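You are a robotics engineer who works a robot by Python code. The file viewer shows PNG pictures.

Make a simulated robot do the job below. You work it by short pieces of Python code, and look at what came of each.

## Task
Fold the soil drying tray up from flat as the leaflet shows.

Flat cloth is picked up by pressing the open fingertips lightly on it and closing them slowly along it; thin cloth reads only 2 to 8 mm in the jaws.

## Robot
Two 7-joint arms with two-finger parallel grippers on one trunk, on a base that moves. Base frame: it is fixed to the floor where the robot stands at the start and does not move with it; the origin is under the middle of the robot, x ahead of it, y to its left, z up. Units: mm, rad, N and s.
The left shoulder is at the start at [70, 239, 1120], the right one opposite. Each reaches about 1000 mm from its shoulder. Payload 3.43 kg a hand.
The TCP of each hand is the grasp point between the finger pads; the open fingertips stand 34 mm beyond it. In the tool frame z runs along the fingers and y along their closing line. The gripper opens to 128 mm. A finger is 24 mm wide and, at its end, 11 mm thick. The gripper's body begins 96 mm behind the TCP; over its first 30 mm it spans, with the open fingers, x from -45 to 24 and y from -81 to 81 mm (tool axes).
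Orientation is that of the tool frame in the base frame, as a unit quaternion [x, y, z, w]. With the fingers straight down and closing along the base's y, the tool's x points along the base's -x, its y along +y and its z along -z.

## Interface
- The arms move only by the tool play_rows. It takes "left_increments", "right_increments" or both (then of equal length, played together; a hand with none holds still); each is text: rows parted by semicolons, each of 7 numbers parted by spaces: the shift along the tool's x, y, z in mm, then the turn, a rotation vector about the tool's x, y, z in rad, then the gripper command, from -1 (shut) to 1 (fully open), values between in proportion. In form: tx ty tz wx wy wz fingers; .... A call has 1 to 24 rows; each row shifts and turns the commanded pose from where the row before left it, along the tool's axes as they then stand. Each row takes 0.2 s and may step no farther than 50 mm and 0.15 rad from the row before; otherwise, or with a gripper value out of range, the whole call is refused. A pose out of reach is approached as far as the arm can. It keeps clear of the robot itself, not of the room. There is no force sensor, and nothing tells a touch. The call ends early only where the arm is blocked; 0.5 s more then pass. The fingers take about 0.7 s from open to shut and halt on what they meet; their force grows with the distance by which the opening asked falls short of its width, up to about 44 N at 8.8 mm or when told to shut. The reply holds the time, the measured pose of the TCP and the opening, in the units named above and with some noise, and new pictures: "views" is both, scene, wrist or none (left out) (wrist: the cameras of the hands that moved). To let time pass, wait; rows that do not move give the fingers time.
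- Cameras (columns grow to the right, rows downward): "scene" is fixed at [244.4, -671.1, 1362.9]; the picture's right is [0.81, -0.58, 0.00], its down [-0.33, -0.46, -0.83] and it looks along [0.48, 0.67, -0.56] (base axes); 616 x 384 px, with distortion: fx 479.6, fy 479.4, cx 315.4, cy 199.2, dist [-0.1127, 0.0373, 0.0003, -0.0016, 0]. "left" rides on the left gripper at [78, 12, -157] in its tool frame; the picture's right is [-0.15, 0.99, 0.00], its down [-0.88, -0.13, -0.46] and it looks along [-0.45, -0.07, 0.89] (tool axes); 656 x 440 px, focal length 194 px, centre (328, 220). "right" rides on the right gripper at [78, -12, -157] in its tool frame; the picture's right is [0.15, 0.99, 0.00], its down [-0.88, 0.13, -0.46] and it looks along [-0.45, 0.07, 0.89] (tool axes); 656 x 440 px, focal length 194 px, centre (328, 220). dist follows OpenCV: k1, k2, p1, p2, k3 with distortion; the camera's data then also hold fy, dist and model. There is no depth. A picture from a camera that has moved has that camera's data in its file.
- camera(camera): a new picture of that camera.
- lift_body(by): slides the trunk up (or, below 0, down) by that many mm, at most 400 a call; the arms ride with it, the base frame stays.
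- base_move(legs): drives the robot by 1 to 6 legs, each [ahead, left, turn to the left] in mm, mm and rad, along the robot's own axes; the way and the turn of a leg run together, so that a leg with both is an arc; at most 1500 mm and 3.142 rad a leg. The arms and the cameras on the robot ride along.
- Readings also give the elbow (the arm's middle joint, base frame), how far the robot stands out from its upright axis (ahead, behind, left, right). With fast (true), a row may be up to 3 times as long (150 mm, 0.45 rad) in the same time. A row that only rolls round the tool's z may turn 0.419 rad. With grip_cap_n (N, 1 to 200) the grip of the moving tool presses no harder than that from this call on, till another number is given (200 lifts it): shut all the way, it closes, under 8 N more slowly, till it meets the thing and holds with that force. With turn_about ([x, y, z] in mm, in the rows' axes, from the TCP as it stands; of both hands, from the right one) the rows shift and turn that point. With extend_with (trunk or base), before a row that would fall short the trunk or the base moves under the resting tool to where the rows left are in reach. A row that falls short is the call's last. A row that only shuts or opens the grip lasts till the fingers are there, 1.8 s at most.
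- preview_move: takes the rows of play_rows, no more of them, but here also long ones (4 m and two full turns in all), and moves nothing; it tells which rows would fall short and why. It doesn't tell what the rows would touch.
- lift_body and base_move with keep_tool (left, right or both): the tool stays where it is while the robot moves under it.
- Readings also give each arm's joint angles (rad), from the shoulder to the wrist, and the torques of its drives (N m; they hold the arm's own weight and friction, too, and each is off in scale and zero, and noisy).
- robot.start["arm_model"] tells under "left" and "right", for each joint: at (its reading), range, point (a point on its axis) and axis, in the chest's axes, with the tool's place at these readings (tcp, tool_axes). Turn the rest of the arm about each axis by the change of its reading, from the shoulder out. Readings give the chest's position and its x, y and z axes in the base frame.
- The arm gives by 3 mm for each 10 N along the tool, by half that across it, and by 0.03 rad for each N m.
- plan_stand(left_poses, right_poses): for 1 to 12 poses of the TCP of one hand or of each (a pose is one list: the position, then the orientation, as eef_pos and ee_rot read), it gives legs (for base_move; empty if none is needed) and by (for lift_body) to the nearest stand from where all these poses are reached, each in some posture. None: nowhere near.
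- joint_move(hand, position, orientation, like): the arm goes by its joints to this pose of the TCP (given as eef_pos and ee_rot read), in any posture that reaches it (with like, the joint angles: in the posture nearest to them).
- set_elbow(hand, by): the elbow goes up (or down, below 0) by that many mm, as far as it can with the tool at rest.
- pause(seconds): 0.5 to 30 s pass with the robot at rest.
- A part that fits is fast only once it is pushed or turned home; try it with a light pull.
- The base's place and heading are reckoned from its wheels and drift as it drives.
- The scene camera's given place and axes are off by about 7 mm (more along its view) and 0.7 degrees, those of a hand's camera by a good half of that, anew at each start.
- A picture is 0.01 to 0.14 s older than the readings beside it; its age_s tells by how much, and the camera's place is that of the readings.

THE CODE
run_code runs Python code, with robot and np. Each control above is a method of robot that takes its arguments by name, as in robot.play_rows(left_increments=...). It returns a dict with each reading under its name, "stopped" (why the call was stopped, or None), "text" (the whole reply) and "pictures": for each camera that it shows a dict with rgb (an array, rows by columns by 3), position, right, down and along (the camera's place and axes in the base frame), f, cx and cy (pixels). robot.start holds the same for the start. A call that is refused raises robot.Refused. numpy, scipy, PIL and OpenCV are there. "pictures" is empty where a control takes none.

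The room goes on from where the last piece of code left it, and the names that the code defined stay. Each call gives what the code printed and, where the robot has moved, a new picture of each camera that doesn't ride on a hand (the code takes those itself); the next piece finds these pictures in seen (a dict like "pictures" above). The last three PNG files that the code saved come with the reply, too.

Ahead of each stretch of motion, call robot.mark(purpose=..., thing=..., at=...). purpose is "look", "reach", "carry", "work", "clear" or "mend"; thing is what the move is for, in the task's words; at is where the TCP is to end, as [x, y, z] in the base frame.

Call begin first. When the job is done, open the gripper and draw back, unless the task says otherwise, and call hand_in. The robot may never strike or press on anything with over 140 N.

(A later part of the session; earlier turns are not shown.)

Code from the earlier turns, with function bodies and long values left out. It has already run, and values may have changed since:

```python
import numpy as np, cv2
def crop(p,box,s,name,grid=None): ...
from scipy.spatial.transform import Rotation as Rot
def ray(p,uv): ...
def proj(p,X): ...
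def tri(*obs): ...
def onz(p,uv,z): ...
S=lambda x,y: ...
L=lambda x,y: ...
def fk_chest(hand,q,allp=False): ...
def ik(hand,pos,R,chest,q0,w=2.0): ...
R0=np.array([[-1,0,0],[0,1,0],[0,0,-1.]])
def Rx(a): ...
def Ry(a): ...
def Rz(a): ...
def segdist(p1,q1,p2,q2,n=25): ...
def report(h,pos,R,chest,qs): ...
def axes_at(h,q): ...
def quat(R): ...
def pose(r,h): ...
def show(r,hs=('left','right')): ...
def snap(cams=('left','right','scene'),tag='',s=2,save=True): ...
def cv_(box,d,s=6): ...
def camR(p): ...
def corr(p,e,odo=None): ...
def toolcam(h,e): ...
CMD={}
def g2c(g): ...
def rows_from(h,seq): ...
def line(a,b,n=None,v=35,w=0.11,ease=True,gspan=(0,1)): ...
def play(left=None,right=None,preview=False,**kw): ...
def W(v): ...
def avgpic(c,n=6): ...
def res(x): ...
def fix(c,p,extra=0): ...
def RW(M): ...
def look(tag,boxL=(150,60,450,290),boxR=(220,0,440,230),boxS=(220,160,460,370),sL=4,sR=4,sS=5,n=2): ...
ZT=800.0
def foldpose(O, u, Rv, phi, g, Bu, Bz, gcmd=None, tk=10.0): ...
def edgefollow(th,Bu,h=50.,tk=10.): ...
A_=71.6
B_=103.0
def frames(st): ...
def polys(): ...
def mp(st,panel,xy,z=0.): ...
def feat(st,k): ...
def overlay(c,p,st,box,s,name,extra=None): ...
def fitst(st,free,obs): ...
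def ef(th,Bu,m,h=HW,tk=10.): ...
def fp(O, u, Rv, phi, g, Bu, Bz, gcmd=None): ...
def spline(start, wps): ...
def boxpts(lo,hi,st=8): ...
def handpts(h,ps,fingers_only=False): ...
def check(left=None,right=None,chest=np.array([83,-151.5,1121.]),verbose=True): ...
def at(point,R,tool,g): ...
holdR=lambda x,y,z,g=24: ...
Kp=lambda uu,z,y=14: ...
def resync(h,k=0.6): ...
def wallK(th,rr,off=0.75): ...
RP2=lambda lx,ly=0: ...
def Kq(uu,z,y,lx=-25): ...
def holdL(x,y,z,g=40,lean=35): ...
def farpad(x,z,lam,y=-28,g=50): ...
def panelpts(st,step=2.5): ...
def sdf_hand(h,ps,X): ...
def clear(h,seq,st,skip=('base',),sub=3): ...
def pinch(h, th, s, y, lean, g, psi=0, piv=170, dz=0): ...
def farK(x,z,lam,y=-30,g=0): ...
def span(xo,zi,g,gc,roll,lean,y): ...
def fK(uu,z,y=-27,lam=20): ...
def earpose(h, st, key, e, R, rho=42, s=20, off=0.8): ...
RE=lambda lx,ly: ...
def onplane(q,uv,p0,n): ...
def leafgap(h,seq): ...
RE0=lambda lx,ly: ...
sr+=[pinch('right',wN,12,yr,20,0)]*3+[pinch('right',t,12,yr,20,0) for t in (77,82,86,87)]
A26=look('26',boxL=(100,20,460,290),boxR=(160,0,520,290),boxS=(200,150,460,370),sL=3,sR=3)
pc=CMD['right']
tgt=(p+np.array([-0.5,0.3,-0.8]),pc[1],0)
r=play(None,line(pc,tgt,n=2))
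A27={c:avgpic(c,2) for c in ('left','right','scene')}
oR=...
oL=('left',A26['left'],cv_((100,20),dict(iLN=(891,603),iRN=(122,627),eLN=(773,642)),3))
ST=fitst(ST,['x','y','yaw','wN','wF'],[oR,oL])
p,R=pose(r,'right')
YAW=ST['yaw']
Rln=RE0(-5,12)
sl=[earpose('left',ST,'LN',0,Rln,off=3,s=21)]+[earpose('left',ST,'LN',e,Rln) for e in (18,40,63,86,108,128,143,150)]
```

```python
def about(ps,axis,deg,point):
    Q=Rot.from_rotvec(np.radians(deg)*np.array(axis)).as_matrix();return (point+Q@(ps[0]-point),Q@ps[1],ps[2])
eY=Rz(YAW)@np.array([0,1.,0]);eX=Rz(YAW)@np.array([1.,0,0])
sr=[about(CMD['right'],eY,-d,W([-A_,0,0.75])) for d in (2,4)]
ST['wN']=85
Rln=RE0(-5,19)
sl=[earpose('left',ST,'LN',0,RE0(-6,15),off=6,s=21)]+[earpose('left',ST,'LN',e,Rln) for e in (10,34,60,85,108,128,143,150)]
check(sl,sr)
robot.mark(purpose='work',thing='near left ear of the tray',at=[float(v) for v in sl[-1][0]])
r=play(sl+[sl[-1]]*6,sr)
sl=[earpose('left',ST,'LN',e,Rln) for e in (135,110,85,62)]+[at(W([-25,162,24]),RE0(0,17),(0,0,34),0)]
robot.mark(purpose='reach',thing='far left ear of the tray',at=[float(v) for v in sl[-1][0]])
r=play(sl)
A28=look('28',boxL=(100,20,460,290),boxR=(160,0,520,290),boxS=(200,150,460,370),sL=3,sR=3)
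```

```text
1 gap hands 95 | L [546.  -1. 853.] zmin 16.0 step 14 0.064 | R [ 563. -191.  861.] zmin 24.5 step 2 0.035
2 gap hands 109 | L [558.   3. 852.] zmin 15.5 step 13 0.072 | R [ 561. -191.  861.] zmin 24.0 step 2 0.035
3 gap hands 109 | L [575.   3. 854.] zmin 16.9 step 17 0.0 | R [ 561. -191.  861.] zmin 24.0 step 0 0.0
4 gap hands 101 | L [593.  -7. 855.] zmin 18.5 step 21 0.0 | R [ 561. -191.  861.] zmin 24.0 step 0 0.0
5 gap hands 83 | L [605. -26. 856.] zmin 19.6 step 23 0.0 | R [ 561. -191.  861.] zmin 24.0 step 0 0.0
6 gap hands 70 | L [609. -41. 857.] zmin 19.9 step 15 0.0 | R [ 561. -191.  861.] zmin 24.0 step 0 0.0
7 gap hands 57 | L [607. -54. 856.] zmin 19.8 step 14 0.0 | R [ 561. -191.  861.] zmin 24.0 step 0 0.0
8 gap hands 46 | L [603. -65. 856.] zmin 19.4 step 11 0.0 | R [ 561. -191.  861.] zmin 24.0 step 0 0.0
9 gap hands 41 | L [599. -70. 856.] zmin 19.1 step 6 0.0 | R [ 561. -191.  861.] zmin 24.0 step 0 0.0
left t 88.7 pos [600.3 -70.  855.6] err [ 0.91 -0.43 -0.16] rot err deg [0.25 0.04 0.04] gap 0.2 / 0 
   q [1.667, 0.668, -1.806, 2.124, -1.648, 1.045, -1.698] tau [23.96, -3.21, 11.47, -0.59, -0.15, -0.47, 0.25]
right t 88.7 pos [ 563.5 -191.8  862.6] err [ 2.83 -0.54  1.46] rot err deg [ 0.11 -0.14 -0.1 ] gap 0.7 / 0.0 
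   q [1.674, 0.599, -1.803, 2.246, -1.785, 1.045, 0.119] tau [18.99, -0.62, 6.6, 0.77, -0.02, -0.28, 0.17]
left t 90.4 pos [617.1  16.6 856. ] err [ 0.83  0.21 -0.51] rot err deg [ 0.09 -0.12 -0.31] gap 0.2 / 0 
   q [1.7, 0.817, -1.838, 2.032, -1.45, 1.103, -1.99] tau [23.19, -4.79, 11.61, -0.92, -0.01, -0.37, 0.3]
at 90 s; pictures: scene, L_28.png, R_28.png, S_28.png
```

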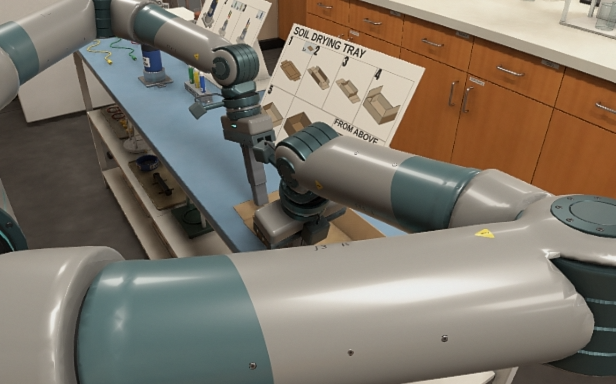

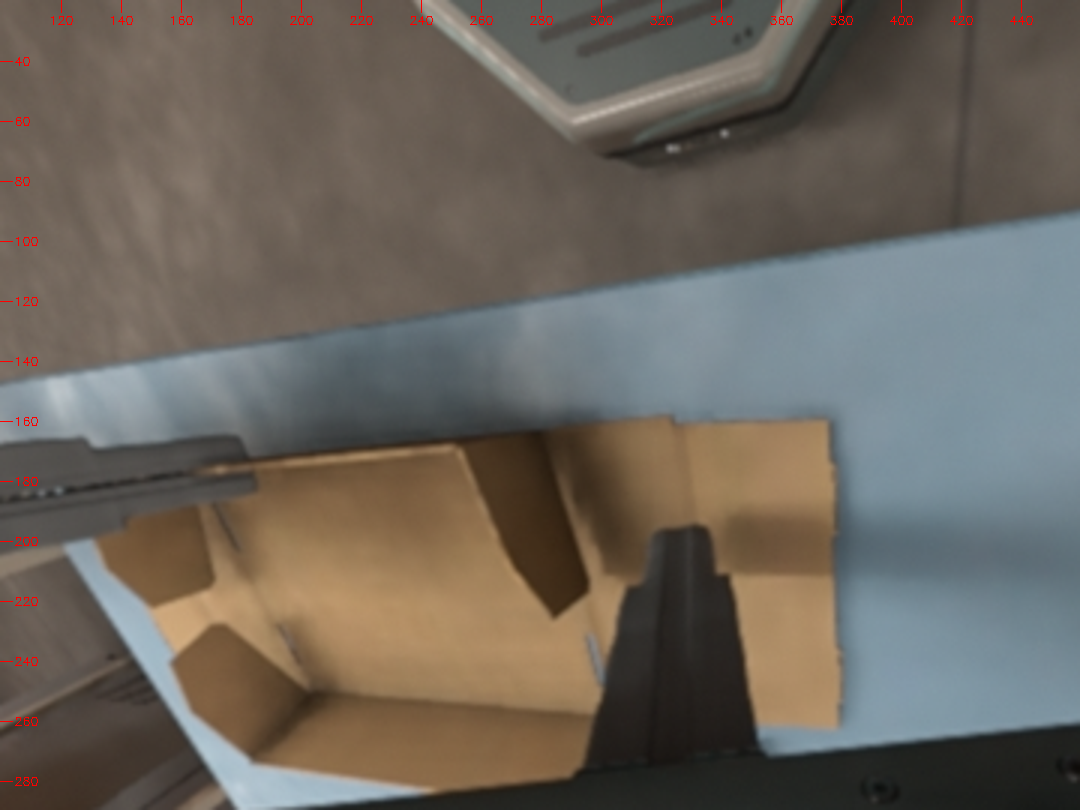

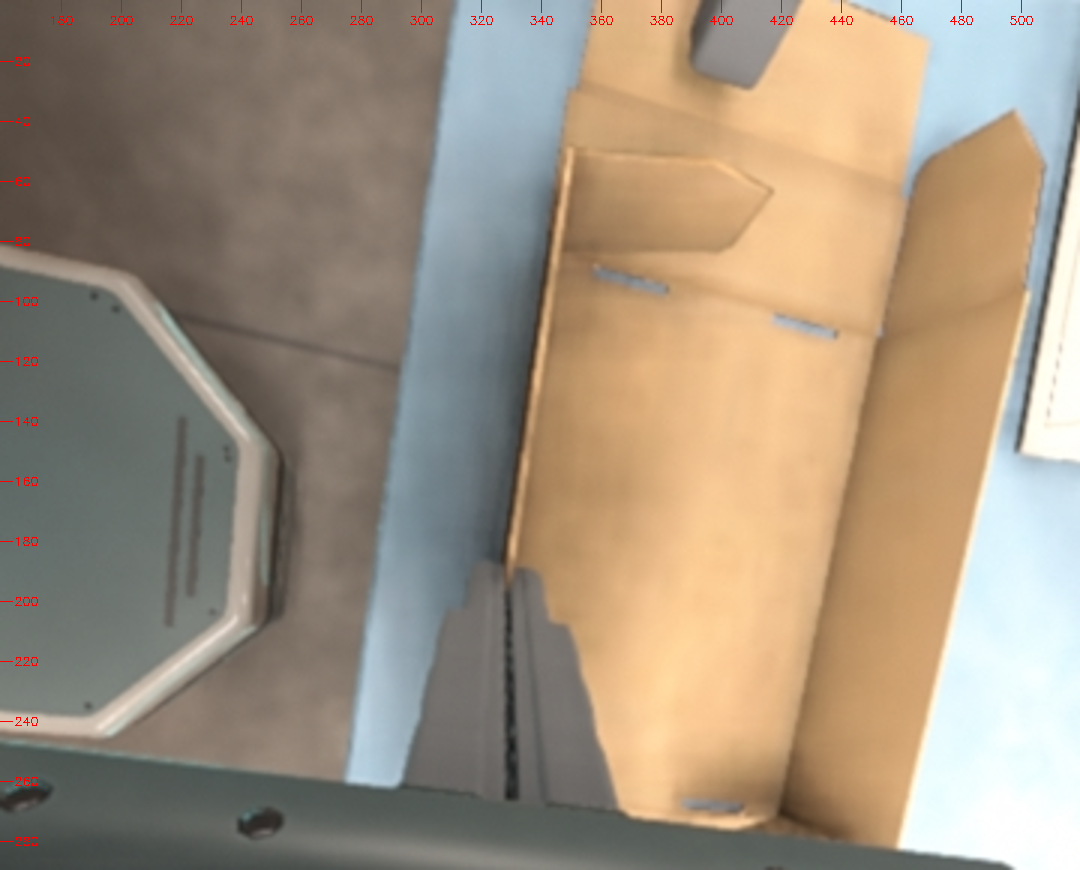

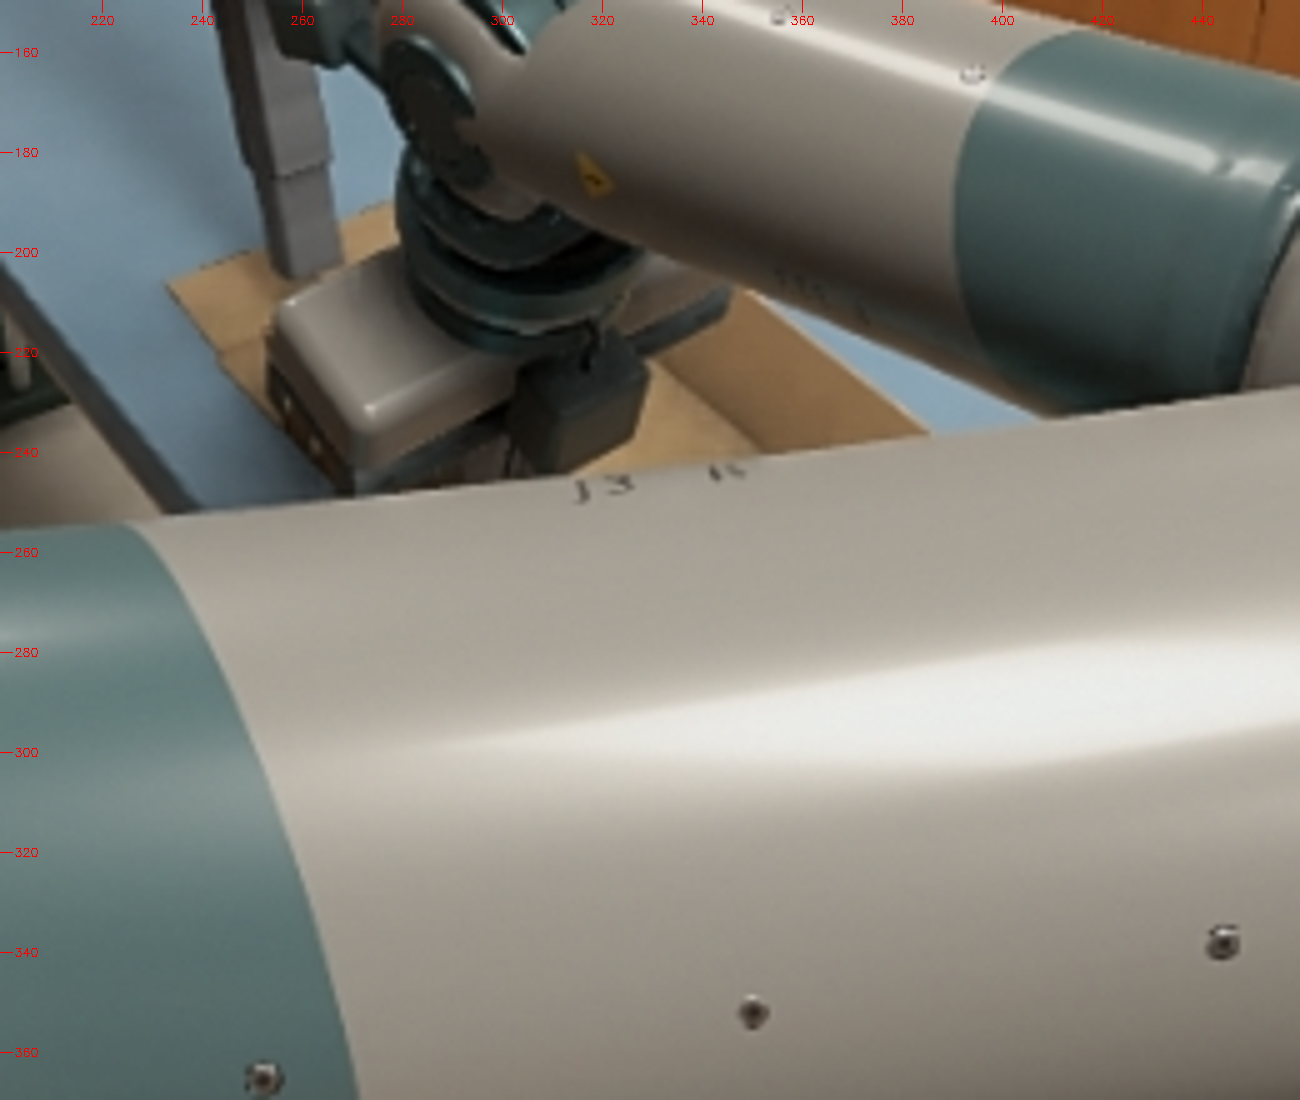

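```python
oR=('right',A28['right'],cv_((160,0),dict(wLN=(570,147),wLF=(1030,292),eLF=(1015,109),cLF=(1045,163),sLN=(631,280),sLF=(806,327),bLF=(881,335),iLF=(930,38),sRF=(713,806),eLN=(774,190)),3))
oL=('left',A28['left'],cv_((100,20),dict(iLN=(829,421),iLF=(840,728),eLN=(553,618),wLN=(458,447),wRF=(250,762),eRF=(170,664),eRN=(152,609)),3))
ST['eLN']=76
fitst(ST,['x','y','yaw','wN','wF','eLN'],[oL])
ST=fitst(ST,['x','y','yaw','wN','wF','eLN','eRN','eRF'],[oR,oL])
C=np.array([ST['x'],ST['y'],ZT]);YAW=ST['yaw']
Rlf=RE0(13,14)
a0=earpose('left',ST,'LF',0,Rlf,off=9,s=22)
sl=spline(CMD['left'],[(3,at(W([46,193,25]),RE0(5,16),(0,0,34),0)),(5,at(W([100,188,23]),RE0(10,15),(0,0,34),0)),(7,a0)])+[earpose('left',ST,'LF',e,Rlf) for e in (15,38,62,86,108,128,143,150)]
check(sl,None);clear('left',sl,ST,skip=());leafgap('left',sl);play(sl,None,preview=True)
```

```text
{'x': 642.3, 'y': -156.9, 'yaw': -0.9, 'wN': 83.5, 'eRN': 77.2, 'eLN': 81.6, 'wF': 75.9, 'eRF': 80.2} rms px 0.39 max 0.8
{'x': 641.4, 'y': -157.4, 'yaw': -0.8, 'wN': 83.8, 'eRN': 78.4, 'eLN': 80.5, 'wF': 76.5, 'eRF': 79.2} rms px 0.83 max 2.1
1 gap hands 138 | L [636.  26. 857.] zmin 20.9 step 22 0.022 | R [ 561. -191.  861.] zmin 24.0 step 0 0.0
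2 gap hands 163 | L [664.  38. 857.] zmin 21.0 step 31 0.032 | R [ 561. -191.  861.] zmin 24.0 step 0 0.0
3 gap hands 188 | L [693.  44. 858.] zmin 20.9 step 30 0.036 | R [ 561. -191.  861.] zmin 24.0 step 0 0.0
4 gap hands 206 | L [728.  42. 857.] zmin 19.9 step 35 0.045 | R [ 561. -191.  861.] zmin 24.0 step 0 0.0
5 gap hands 213 | L [750.  38. 855.] zmin 18.1 step 22 0.044 | R [ 561. -191.  861.] zmin 24.0 step 0 0.0
6 gap hands 196 | L [749.  16. 852.] zmin 14.8 step 22 0.034 | R [ 561. -191.  861.] zmin 24.0 step 0 0.0
7 gap hands 179 | L [748.  -6. 849.] zmin 11.9 step 22 0.021 | R [ 561. -191.  861.] zmin 24.0 step 0 0.0
8 gap hands 170 | L [731.  -3. 851.] zmin 14.0 step 18 0.0 | R [ 561. -191.  861.] zmin 24.0 step 0 0.0
9 gap hands 161 | L [715.  -4. 855.] zmin 17.9 step 16 0.0 | R [ 561. -191.  861.] zmin 24.0 step 0 0.0
10 gap hands 145 | L [698. -13. 859.] zmin 21.8 step 20 0.0 | R [ 561. -191.  861.] zmin 24.0 step 0 0.0
11 gap hands 123 | L [687. -32. 862.] zmin 24.5 step 22 0.0 | R [ 561. -191.  861.] zmin 24.0 step 0 0.0
12 gap hands 109 | L [684. -46. 863.] zmin 25.3 step 15 0.0 | R [ 561. -191.  861.] zmin 24.0 step 0 0.0
13 gap hands 98 | L [685. -60. 862.] zmin 25.0 step 14 0.0 | R [ 561. -191.  861.] zmin 24.0 step 0 0.0
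14 gap hands 92 | L [689. -70. 861.] zmin 23.9 step 12 0.0 | R [ 561. -191.  861.] zmin 24.0 step 0 0.0
15 gap hands 90 | L [692. -75. 861.] zmin 23.1 step 6 0.0 | R [ 561. -191.  861.] zmin 24.0 step 0 0.0
left 1:20iL 2:20iL 3:20iL 4:13eLF 5:11eLF 6:9eLF 7:9eLF 8:-5eLF 9:-5eLF 10:6eLF 11:21eLF 12:24oL 13:24base 14:23base 15:22base
leaflet gap [142, 115, 87, 54, 32, 30, 29, 45, 61, 78, 90, 94, 94, 91, 88]
every row is in reach
at 90 s; pictures: scene
```

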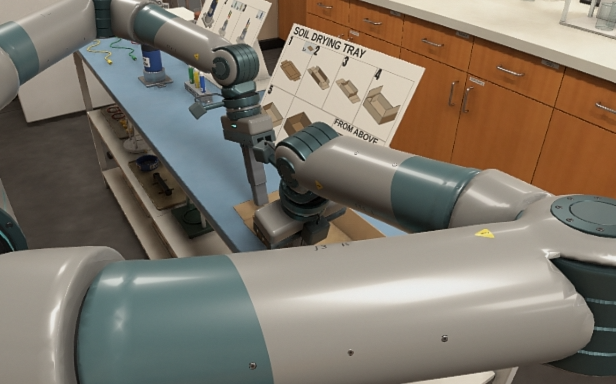

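```python
robot.mark(purpose='work',thing='far left ear of the tray',at=[float(v) for v in sl[-1][0]])
r=play(sl+[sl[-1]]*6)
def endK(h,x,t,z,lam,g=0):
    # leading tip corner of the finger nearest the tray's middle, t mm outside the end crease
    sy=1 if h=='left' else -1
    return at(W([x,sy*(B_+t),z]),RW(Rx(-sy*lam)@R0),(0,-sy*(g/2+10.5),34),g)
sl=[earpose('left',ST,'LF',e,Rlf) for e in (135,110,85,62)]
sl+=spline(sl[-1],[(2,at(W([8,190,26]),RE0(6,20),(0,0,34),0)),(5,endK('left',-22,122,15,28))])
clear('left',sl[4:],dict(ST,eLF=80),skip=())
robot.mark(purpose='reach',thing='left end wall of the tray',at=[float(v) for v in sl[-1][0]])
r=play(sl)
A29=look('29',boxL=(100,20,460,290),boxR=(160,0,520,290),boxS=(200,150,460,370),sL=3,sR=3)
```

```text
left t 94.7 pos [691.6 -75.4 859.2] err [-0.51 -0.33 -1.36] rot err deg [ 0.13 -0.03 -0.07] gap 0.2 / 0 
   q [1.66, 0.459, -1.798, 1.525, -1.159, 1.3, -2.154] tau [28.69, -2.7, 11.99, -1.89, 0.2, -0.26, 0.17]
left 1:-5eLF 2:20iL 3:18iL 4:18iL 5:19iL
left t 97.4 pos [623.1  92.  840. ] err [-0.05 -1.15 -0.09] rot err deg [-0.13  0.2  -0.26] gap 0.2 / 0.0 
   q [1.573, 1.044, -1.768, 1.948, -1.292, 1.023, -2.381] tau [20.55, -3.57, 11.92, -0.14, 0.2, -0.49, 0.27]
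at 97 s; pictures: scene, L_29.png, R_29.png, S_29.png
```

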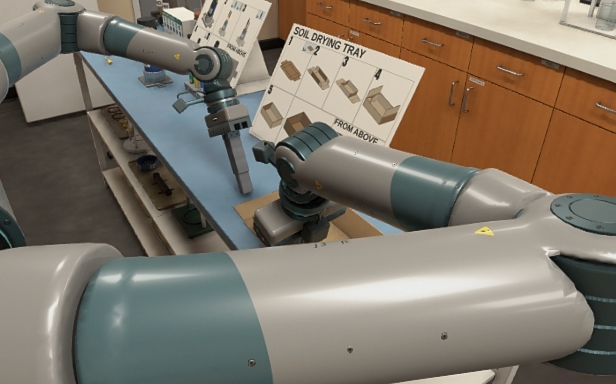

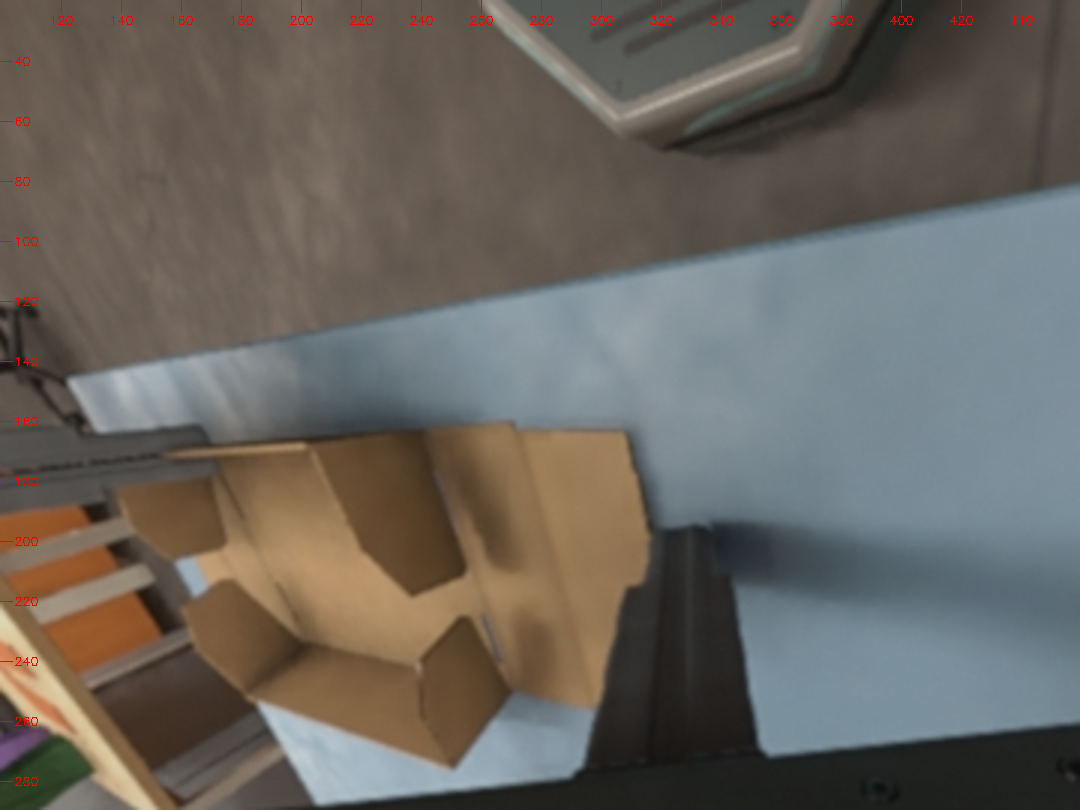

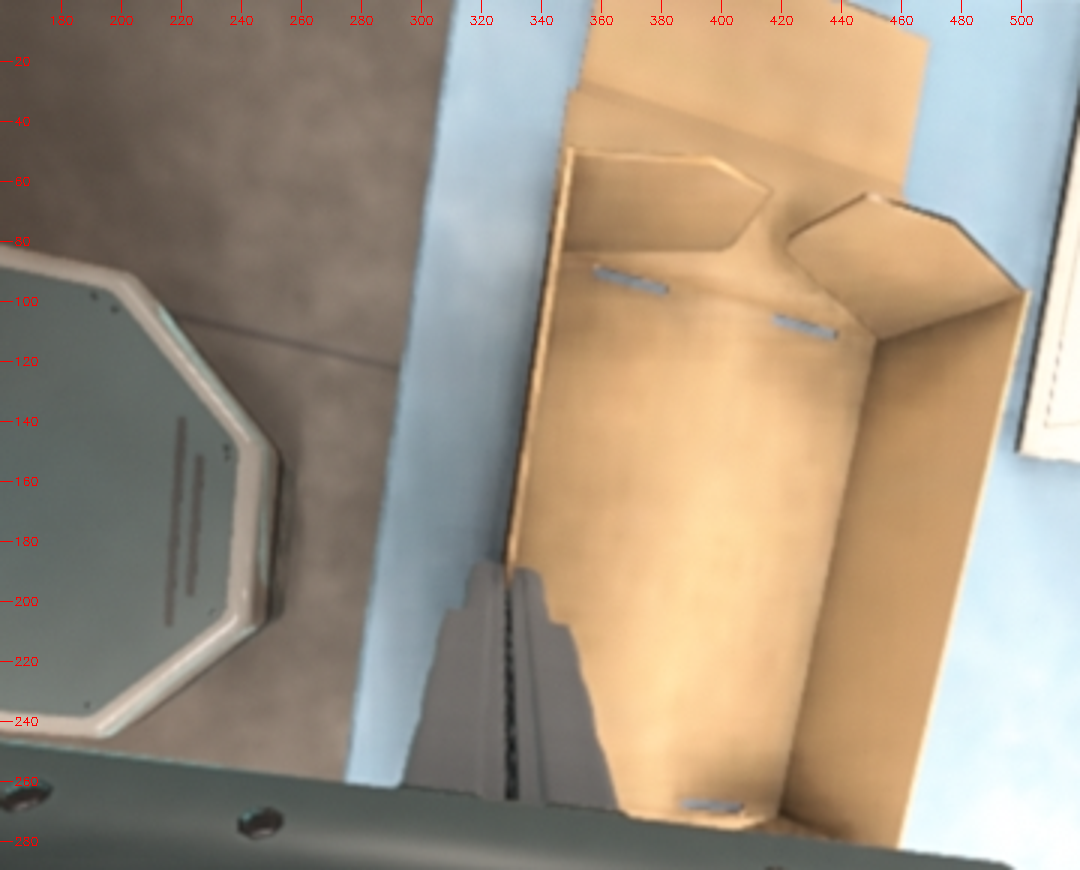

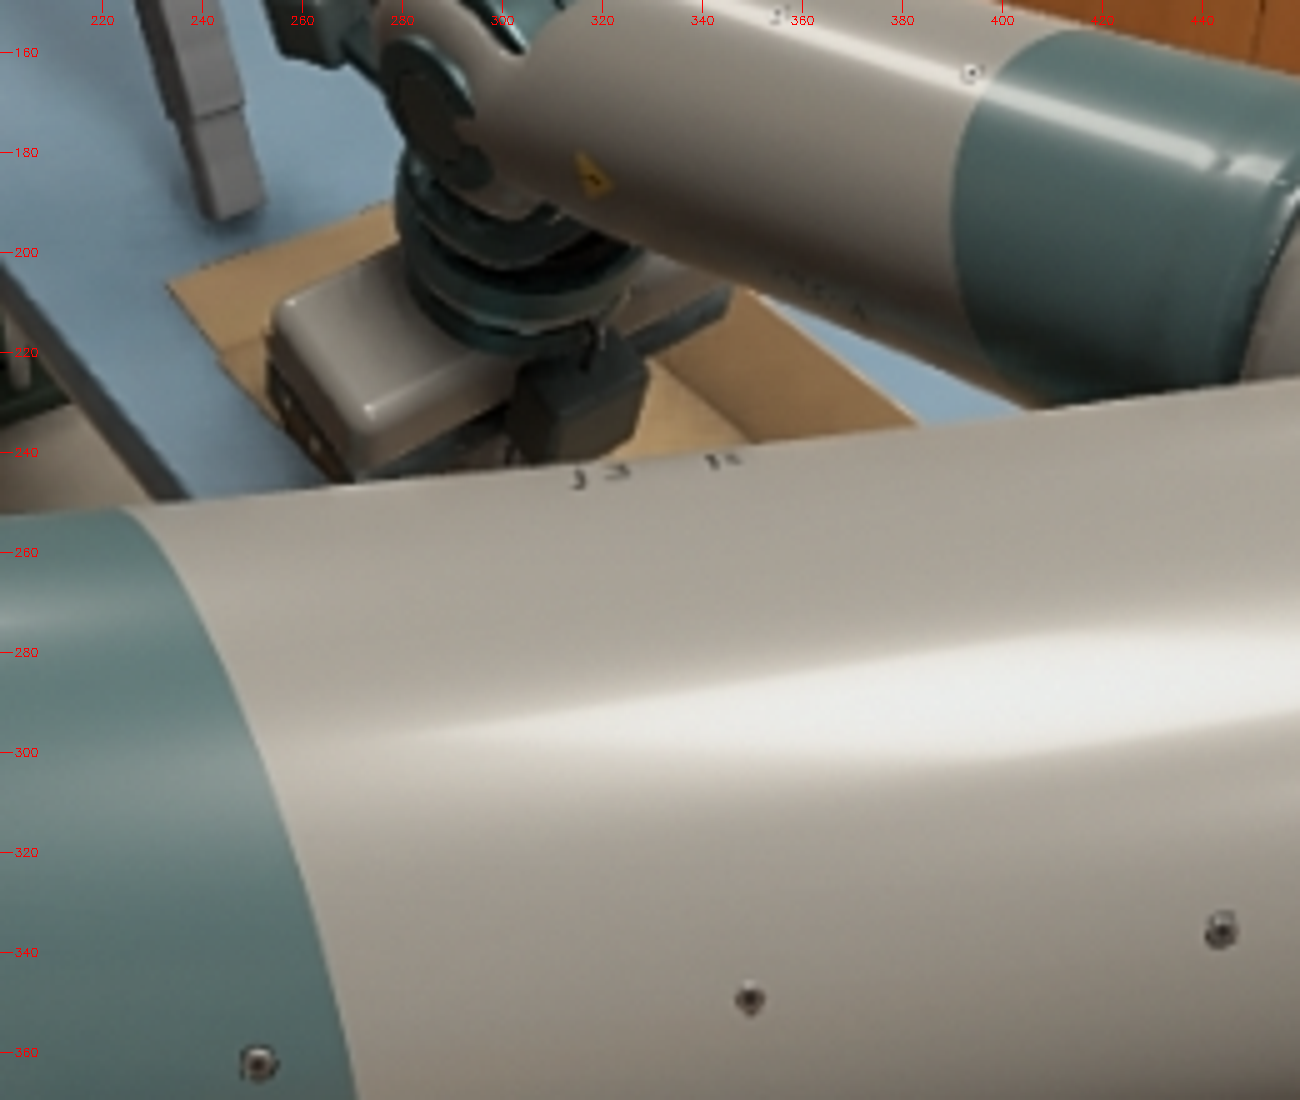

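```python
import inspect
ST['eLF']=80
print(ST); print(C,YAW)
for h in CMD: print(h,np.round(CMD[h][0],1),np.round(CMD[h][1],3).tolist(),CMD[h][2])
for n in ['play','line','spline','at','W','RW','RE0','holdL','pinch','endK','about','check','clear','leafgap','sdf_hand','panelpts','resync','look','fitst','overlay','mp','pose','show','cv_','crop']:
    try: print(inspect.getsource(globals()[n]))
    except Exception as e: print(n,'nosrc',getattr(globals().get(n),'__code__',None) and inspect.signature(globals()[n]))
look('A30')
```

```text
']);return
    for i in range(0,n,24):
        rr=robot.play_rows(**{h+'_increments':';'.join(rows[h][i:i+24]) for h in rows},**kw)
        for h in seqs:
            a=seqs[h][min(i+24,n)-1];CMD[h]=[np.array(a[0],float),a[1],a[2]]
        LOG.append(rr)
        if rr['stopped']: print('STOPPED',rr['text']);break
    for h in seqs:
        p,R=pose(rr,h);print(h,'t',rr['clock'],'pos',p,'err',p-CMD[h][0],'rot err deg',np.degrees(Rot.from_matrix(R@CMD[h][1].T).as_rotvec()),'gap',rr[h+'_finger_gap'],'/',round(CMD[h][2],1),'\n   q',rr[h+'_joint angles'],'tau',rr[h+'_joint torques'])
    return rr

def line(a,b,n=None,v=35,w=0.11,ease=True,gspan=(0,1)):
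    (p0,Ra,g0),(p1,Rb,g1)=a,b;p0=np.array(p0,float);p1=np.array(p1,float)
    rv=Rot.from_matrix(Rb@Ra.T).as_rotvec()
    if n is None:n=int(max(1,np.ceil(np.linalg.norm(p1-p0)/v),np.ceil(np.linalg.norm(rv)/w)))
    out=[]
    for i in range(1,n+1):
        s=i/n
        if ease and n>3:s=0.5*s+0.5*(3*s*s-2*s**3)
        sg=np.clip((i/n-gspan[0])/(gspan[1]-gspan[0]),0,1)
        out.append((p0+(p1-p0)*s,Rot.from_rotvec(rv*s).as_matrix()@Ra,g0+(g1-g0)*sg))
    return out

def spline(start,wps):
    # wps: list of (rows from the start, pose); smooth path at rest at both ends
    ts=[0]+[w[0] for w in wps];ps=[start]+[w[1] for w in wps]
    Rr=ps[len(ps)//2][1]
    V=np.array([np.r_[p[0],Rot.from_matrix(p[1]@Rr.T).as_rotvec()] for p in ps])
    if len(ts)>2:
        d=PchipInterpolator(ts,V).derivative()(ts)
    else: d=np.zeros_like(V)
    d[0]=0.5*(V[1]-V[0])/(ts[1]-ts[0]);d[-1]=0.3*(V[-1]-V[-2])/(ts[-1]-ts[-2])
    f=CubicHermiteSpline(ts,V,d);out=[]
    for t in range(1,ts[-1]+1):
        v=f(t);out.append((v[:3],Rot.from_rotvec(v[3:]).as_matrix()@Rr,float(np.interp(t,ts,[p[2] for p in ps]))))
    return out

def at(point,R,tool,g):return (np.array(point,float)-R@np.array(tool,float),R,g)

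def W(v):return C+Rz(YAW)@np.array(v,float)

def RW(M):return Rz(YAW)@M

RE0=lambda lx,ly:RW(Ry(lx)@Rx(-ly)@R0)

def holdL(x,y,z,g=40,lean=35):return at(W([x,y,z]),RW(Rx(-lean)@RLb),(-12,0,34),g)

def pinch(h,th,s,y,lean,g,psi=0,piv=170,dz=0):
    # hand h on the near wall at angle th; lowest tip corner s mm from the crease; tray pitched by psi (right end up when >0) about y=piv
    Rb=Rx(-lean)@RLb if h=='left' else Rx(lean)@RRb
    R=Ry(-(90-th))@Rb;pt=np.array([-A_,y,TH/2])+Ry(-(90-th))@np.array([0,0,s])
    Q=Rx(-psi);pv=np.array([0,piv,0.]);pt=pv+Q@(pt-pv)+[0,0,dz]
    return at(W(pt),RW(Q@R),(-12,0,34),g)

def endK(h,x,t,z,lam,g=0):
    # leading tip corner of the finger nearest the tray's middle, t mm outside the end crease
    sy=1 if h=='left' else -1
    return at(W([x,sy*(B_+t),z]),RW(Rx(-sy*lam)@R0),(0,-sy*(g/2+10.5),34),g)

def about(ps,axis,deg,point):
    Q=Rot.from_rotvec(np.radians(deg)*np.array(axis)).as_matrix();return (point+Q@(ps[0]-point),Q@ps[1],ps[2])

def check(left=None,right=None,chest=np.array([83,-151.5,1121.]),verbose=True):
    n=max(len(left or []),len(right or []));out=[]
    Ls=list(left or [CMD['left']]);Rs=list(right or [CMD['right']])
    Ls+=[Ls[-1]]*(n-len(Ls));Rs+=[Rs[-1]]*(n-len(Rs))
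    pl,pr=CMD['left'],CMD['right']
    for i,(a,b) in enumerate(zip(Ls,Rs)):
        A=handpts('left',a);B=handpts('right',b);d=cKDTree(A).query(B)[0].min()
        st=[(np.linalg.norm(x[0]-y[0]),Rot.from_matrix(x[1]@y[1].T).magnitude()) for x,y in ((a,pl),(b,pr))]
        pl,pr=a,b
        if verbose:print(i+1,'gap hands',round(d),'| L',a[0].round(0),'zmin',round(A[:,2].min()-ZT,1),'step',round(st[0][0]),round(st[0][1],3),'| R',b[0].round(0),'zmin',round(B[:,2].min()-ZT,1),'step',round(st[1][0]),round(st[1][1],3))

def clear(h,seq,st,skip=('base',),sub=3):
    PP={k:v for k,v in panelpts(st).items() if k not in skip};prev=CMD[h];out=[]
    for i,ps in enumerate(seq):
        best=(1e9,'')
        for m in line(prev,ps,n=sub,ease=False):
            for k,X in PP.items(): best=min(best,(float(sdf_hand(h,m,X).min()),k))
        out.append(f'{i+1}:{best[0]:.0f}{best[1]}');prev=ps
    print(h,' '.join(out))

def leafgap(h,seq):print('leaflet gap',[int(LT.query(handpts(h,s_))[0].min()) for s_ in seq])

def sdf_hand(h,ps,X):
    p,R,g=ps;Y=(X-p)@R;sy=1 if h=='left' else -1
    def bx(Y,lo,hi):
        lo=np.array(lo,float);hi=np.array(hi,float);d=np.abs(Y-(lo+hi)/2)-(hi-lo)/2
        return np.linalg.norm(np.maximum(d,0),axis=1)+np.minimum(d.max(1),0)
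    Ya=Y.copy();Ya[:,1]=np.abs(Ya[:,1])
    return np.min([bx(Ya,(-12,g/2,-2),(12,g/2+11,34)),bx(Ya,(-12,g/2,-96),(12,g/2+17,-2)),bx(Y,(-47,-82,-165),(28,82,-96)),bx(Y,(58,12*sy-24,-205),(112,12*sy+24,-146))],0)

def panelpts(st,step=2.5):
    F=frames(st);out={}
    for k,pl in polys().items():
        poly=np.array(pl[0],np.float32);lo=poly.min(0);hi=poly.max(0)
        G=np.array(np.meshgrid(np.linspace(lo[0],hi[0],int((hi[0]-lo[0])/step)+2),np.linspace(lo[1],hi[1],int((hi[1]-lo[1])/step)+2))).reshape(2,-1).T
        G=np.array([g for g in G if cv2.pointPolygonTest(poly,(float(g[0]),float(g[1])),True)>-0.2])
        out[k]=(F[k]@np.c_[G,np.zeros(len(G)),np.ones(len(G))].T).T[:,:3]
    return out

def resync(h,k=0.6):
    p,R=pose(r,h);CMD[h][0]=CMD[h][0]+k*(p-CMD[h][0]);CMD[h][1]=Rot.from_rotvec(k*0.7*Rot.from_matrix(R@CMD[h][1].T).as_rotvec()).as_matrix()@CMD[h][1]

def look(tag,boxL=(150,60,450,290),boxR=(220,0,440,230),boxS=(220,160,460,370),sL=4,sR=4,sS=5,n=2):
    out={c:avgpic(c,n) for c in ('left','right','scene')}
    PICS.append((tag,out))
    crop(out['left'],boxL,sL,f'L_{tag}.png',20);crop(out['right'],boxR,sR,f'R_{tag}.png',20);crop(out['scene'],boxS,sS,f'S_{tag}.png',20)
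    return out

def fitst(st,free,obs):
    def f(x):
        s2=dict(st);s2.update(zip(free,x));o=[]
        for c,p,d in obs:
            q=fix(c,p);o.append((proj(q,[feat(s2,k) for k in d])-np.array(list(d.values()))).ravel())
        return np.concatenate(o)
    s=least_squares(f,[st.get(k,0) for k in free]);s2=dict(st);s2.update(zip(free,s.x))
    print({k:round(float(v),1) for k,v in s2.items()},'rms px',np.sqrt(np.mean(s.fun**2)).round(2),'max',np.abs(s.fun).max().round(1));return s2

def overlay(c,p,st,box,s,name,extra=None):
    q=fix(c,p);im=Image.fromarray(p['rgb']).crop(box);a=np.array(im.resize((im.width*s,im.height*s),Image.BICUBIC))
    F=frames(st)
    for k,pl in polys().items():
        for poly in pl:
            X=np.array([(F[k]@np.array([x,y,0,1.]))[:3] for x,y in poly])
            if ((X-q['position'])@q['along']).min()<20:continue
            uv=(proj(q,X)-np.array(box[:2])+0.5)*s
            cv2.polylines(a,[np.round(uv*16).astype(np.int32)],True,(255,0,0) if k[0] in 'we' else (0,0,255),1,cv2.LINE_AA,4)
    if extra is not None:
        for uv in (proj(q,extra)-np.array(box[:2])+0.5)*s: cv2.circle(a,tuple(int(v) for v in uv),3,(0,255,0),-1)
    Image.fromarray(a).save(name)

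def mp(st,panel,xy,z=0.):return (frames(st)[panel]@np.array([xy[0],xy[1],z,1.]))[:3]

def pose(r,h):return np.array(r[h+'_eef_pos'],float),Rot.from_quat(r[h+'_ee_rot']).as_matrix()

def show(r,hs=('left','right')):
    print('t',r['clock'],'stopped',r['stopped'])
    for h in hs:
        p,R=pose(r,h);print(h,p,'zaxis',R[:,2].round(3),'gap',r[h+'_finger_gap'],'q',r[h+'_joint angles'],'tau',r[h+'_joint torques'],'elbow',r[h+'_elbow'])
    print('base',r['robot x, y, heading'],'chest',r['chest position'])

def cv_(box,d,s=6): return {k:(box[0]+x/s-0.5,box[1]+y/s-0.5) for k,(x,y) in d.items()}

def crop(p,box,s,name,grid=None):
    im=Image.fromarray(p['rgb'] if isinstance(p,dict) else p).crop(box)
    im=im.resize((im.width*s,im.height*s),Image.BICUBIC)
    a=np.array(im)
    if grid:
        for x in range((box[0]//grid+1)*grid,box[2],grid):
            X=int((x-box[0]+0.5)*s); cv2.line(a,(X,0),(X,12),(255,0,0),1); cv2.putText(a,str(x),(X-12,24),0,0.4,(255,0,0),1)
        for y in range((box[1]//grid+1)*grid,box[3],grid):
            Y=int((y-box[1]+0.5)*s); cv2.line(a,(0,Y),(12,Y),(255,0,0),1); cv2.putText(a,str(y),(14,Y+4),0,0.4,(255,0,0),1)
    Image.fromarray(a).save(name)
at 97 s; pictures: L_A30.png, R_A30.png, S_A30.png
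```

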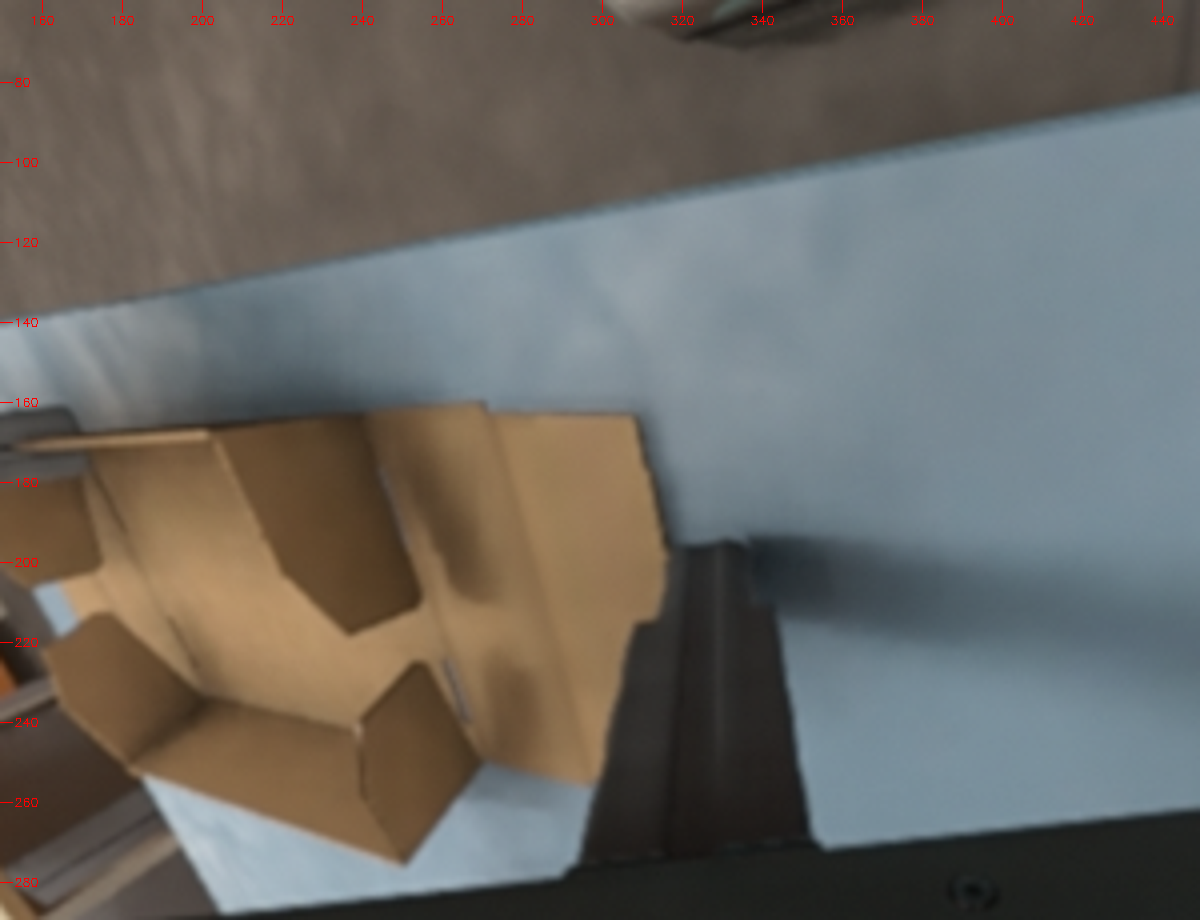

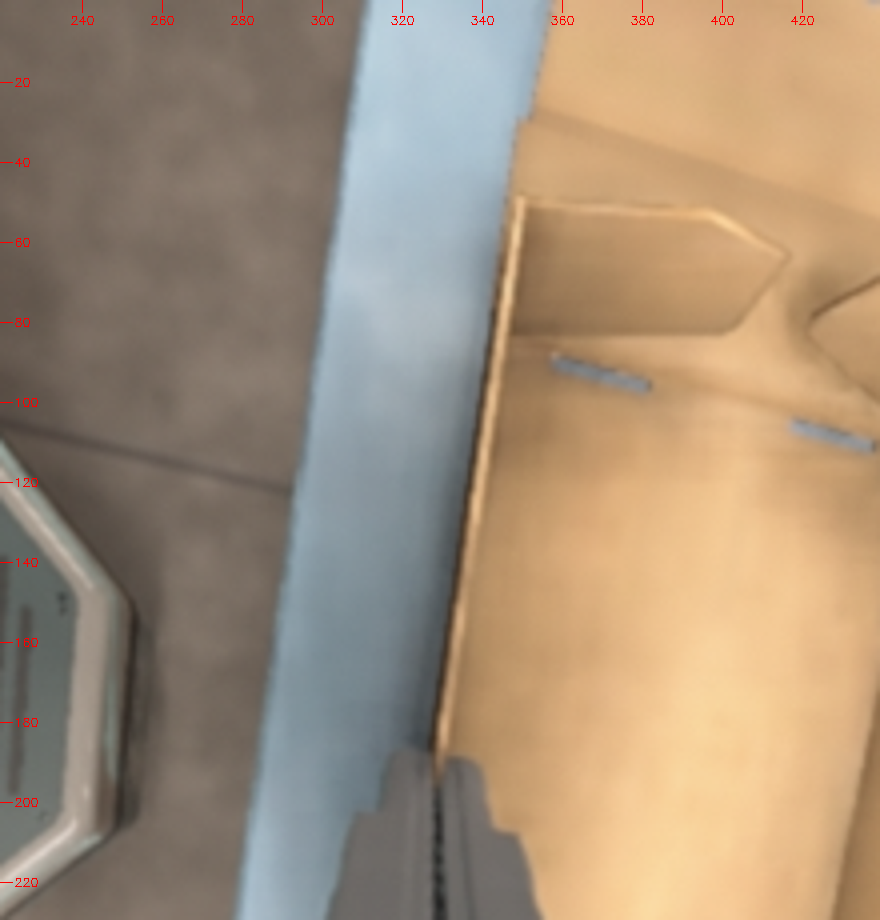

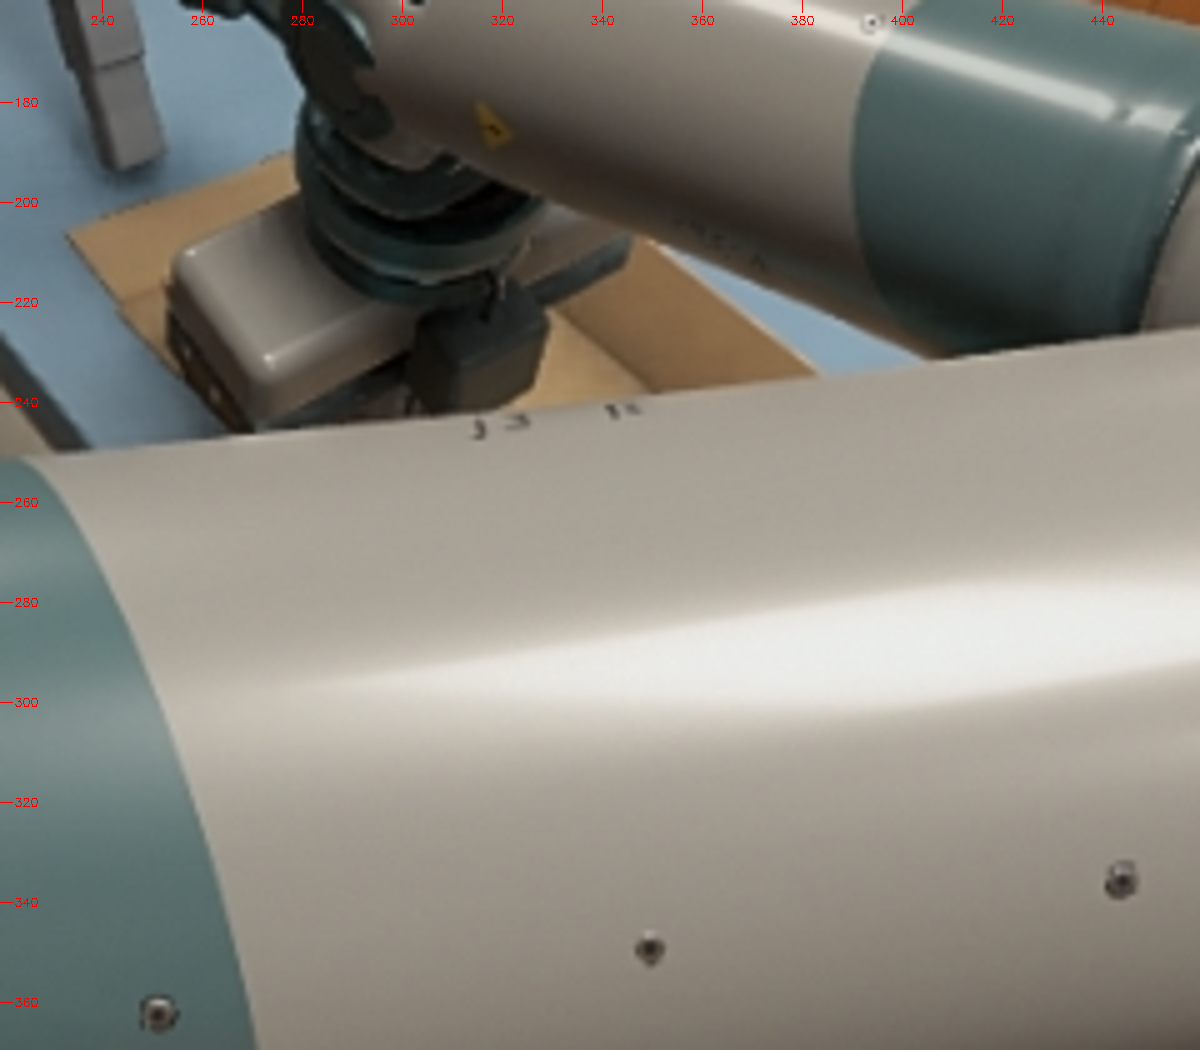

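```python
print(ST); print(C,YAW)
for h in CMD: print(h,np.round(CMD[h][0],1),np.round(CMD[h][1],3).tolist(),CMD[h][2])
show(r)
print(eX,eY)
```

```text
{'x': np.float64(641.4420399167205), 'y': np.float64(-157.38418291292254), 'yaw': np.float64(-0.8483421678632165), 'wN': np.float64(83.76659800767466), 'eRN': np.float64(78.40327705607577), 'eLN': np.float64(80.5249609794865), 'wF': np.float64(76.50386632129725), 'eRF': np.float64(79.23587436291933), 'eLF': 80}
[ 641.44 -157.38  800.  ] -0.8483421678632165
left [623.1  93.1 840.1] [[-1.0, 0.013, -0.007], [0.015, 0.883, -0.469], [-0.0, -0.469, -0.883]] 0.0
right [ 560.7 -191.3  861.1] [[-0.034, 0.993, 0.117], [0.94, -0.009, 0.341], [0.339, 0.122, -0.933]] 0.0
t 97.4 stopped None
left [623.1  92.  840. ] zaxis [-0.01 -0.47 -0.88] gap 0.2 q [1.573, 1.044, -1.768, 1.948, -1.292, 1.023, -2.381] tau [20.55, -3.57, 11.92, -0.14, 0.2, -0.49, 0.27] elbow [390.3, 445.1, 1114.9]
right [ 563.3 -191.3  862.6] zaxis [ 0.12  0.34 -0.93] gap 0.7 q [1.67, 0.6, -1.806, 2.244, -1.789, 1.042, 0.119] tau [18.85, -0.23, 6.97, 0.4, -0.13, -0.52, 0.14] elbow [520.3, -602.6, 1148.4]
base [83.0, -146.6, -0.002] chest [84.2, -149.6, 1120.0]
[ 1.   -0.01  0.  ] [0.01 1.   0.  ]
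at 97 s; pictures: none, as the robot has not moved
```

```python
def tilted(st,psi,**kw):
    s=dict(st);d=Rz(st['yaw'])@(np.array([0,-B_,0])+Rx(psi)@np.array([0,B_,0]))
    s.update(x=st['x']+d[0],y=st['y']+d[1],dz=d[2],tx=psi,oR=psi);s.update(kw);return s
def endB(h,x,t,z,lam,g):
    # pad corner of the outer finger, t mm outside the end crease
    sy=1 if h=='left' else -1
    return at(W([x,sy*(B_+t),z]),RW(Rx(-sy*lam)@R0),(0,sy*g/2,34),g)
def clear2(h,seq,sts,skip=(),sub=3):
    out=[]
    for i,(ps,st) in enumerate(zip(seq,sts)):
        PP={k:v for k,v in panelpts(st,4).items() if k not in skip}
        best=min((float(sdf_hand(h,ps,X).min()),k) for k,X in PP.items())
        out.append(f'{i+1}:{best[0]:.0f}{best[1]}')
    print(h,' '.join(out))
H0=(CMD['right'][0].copy(),CMD['right'][1].copy(),0.)
PIV=W([0,-B_,0.75])
psis=[3,9,16,24,32,39,43.5,45,45,45,43,38,31,24,18,13,10,9,9,9]
Rq=[about(H0,eX,p,PIV) for p in psis]
X1=-38
Lq=spline(CMD['left'],[(5,endB('left',-30,150,32,34,0)),(11,endB('left',X1,160,36,40,70)),(16,endB('left',X1,135,20,40,70)),(20,endB('left',X1,88,12,40,70))])
# the gripper acts early: hold its command back by two rows
Lq=[(p,R,Lq[max(i-2,0)][2]) for i,(p,R,g) in enumerate(Lq)]
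check(Lq,Rq)
clear2('left',Lq,[tilted(ST,p) for p in psis])
leafgap('left',Lq);leafgap('right',Rq)
play(left=Lq,right=Rq,preview=True)
```

```text
1 gap hands 237 | L [622.  97. 843.] zmin 7.7 step 5 0.015 | R [ 561. -195.  865.] zmin 27.6 step 5 0.052
2 gap hands 255 | L [621. 102. 847.] zmin 11.7 step 7 0.021 | R [ 561. -202.  871.] zmin 34.5 step 10 0.105
3 gap hands 267 | L [619. 108. 851.] zmin 16.4 step 8 0.024 | R [ 561. -211.  878.] zmin 42.1 step 11 0.122
4 gap hands 280 | L [617. 113. 856.] zmin 21.3 step 7 0.024 | R [ 560. -222.  884.] zmin 50.0 step 13 0.14
5 gap hands 292 | L [615. 115. 860.] zmin 25.8 step 5 0.021 | R [ 560. -234.  888.] zmin 56.9 step 13 0.14
6 gap hands 300 | L [614. 114. 865.] zmin 30.7 step 5 0.021 | R [ 560. -245.  891.] zmin 62.1 step 11 0.122
7 gap hands 304 | L [612. 113. 870.] zmin 36.2 step 6 0.023 | R [ 560. -252.  892.] zmin 65.0 step 7 0.079
8 gap hands 298 | L [610. 111. 875.] zmin 38.2 step 6 0.023 | R [ 560. -254.  892.] zmin 65.8 step 2 0.026
9 gap hands 290 | L [609. 108. 880.] zmin 39.3 step 6 0.019 | R [ 560. -254.  892.] zmin 65.8 step 0 0.0
10 gap hands 281 | L [608. 104. 883.] zmin 38.9 step 5 0.014 | R [ 560. -254.  892.] zmin 65.8 step 0 0.0
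11 gap hands 270 | L [607. 101. 885.] zmin 36.4 step 4 0.005 | R [ 560. -251.  892.] zmin 64.7 step 3 0.035
12 gap hands 255 | L [607.  98. 883.] zmin 31.4 step 4 0.0 | R [ 560. -243.  890.] zmin 61.4 step 8 0.087
13 gap hands 237 | L [607.  94. 880.] zmin 24.5 step 5 0.0 | R [ 560. -232.  888.] zmin 56.1 step 11 0.122
14 gap hands 223 | L [607.  89. 876.] zmin 20.3 step 6 0.0 | R [ 560. -222.  884.] zmin 50.0 step 11 0.122
15 gap hands 211 | L [607.  83. 872.] zmin 16.2 step 7 0.0 | R [ 560. -213.  879.] zmin 44.1 step 10 0.105
16 gap hands 199 | L [607.  76. 869.] zmin 12.9 step 7 0.0 | R [ 561. -207.  875.] zmin 38.9 step 8 0.087
17 gap hands 186 | L [607.  66. 866.] zmin 10.4 step 11 0.0 | R [ 561. -203.  872.] zmin 35.6 step 5 0.052
18 gap hands 171 | L [607.  51. 864.] zmin 8.0 step 15 0.0 | R [ 561. -202.  871.] zmin 34.5 step 2 0.017
19 gap hands 157 | L [606.  37. 862.] zmin 6.1 step 14 0.0 | R [ 561. -202.  871.] zmin 34.5 step 0 0.0
20 gap hands 149 | L [606.  29. 861.] zmin 4.9 step 8 0.0 | R [ 561. -202.  871.] zmin 34.5 step 0 0.0
left 1:18iL 2:36iL 3:59iL 4:87iL 5:96iL 6:119iL 7:138iL 8:144iL 9:143iL 10:141iL 11:130iL 12:109iL 13:66iL 14:29iL 15:5iL 16:-1iL 17:13iL 18:18iL 19:18iL 20:12iL
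leaflet gap [134, 136, 138, 140, 142, 144, 147, 150, 152, 154, 155, 155, 153, 152, 150, 149, 148, 148, 148, 148]
leaflet gap [239, 242, 247, 253, 260, 266, 269, 270, 270, 270, 269, 265, 259, 253, 248, 245, 243, 242, 242, 242]
every row is in reach
at 97 s; pictures: scene
```

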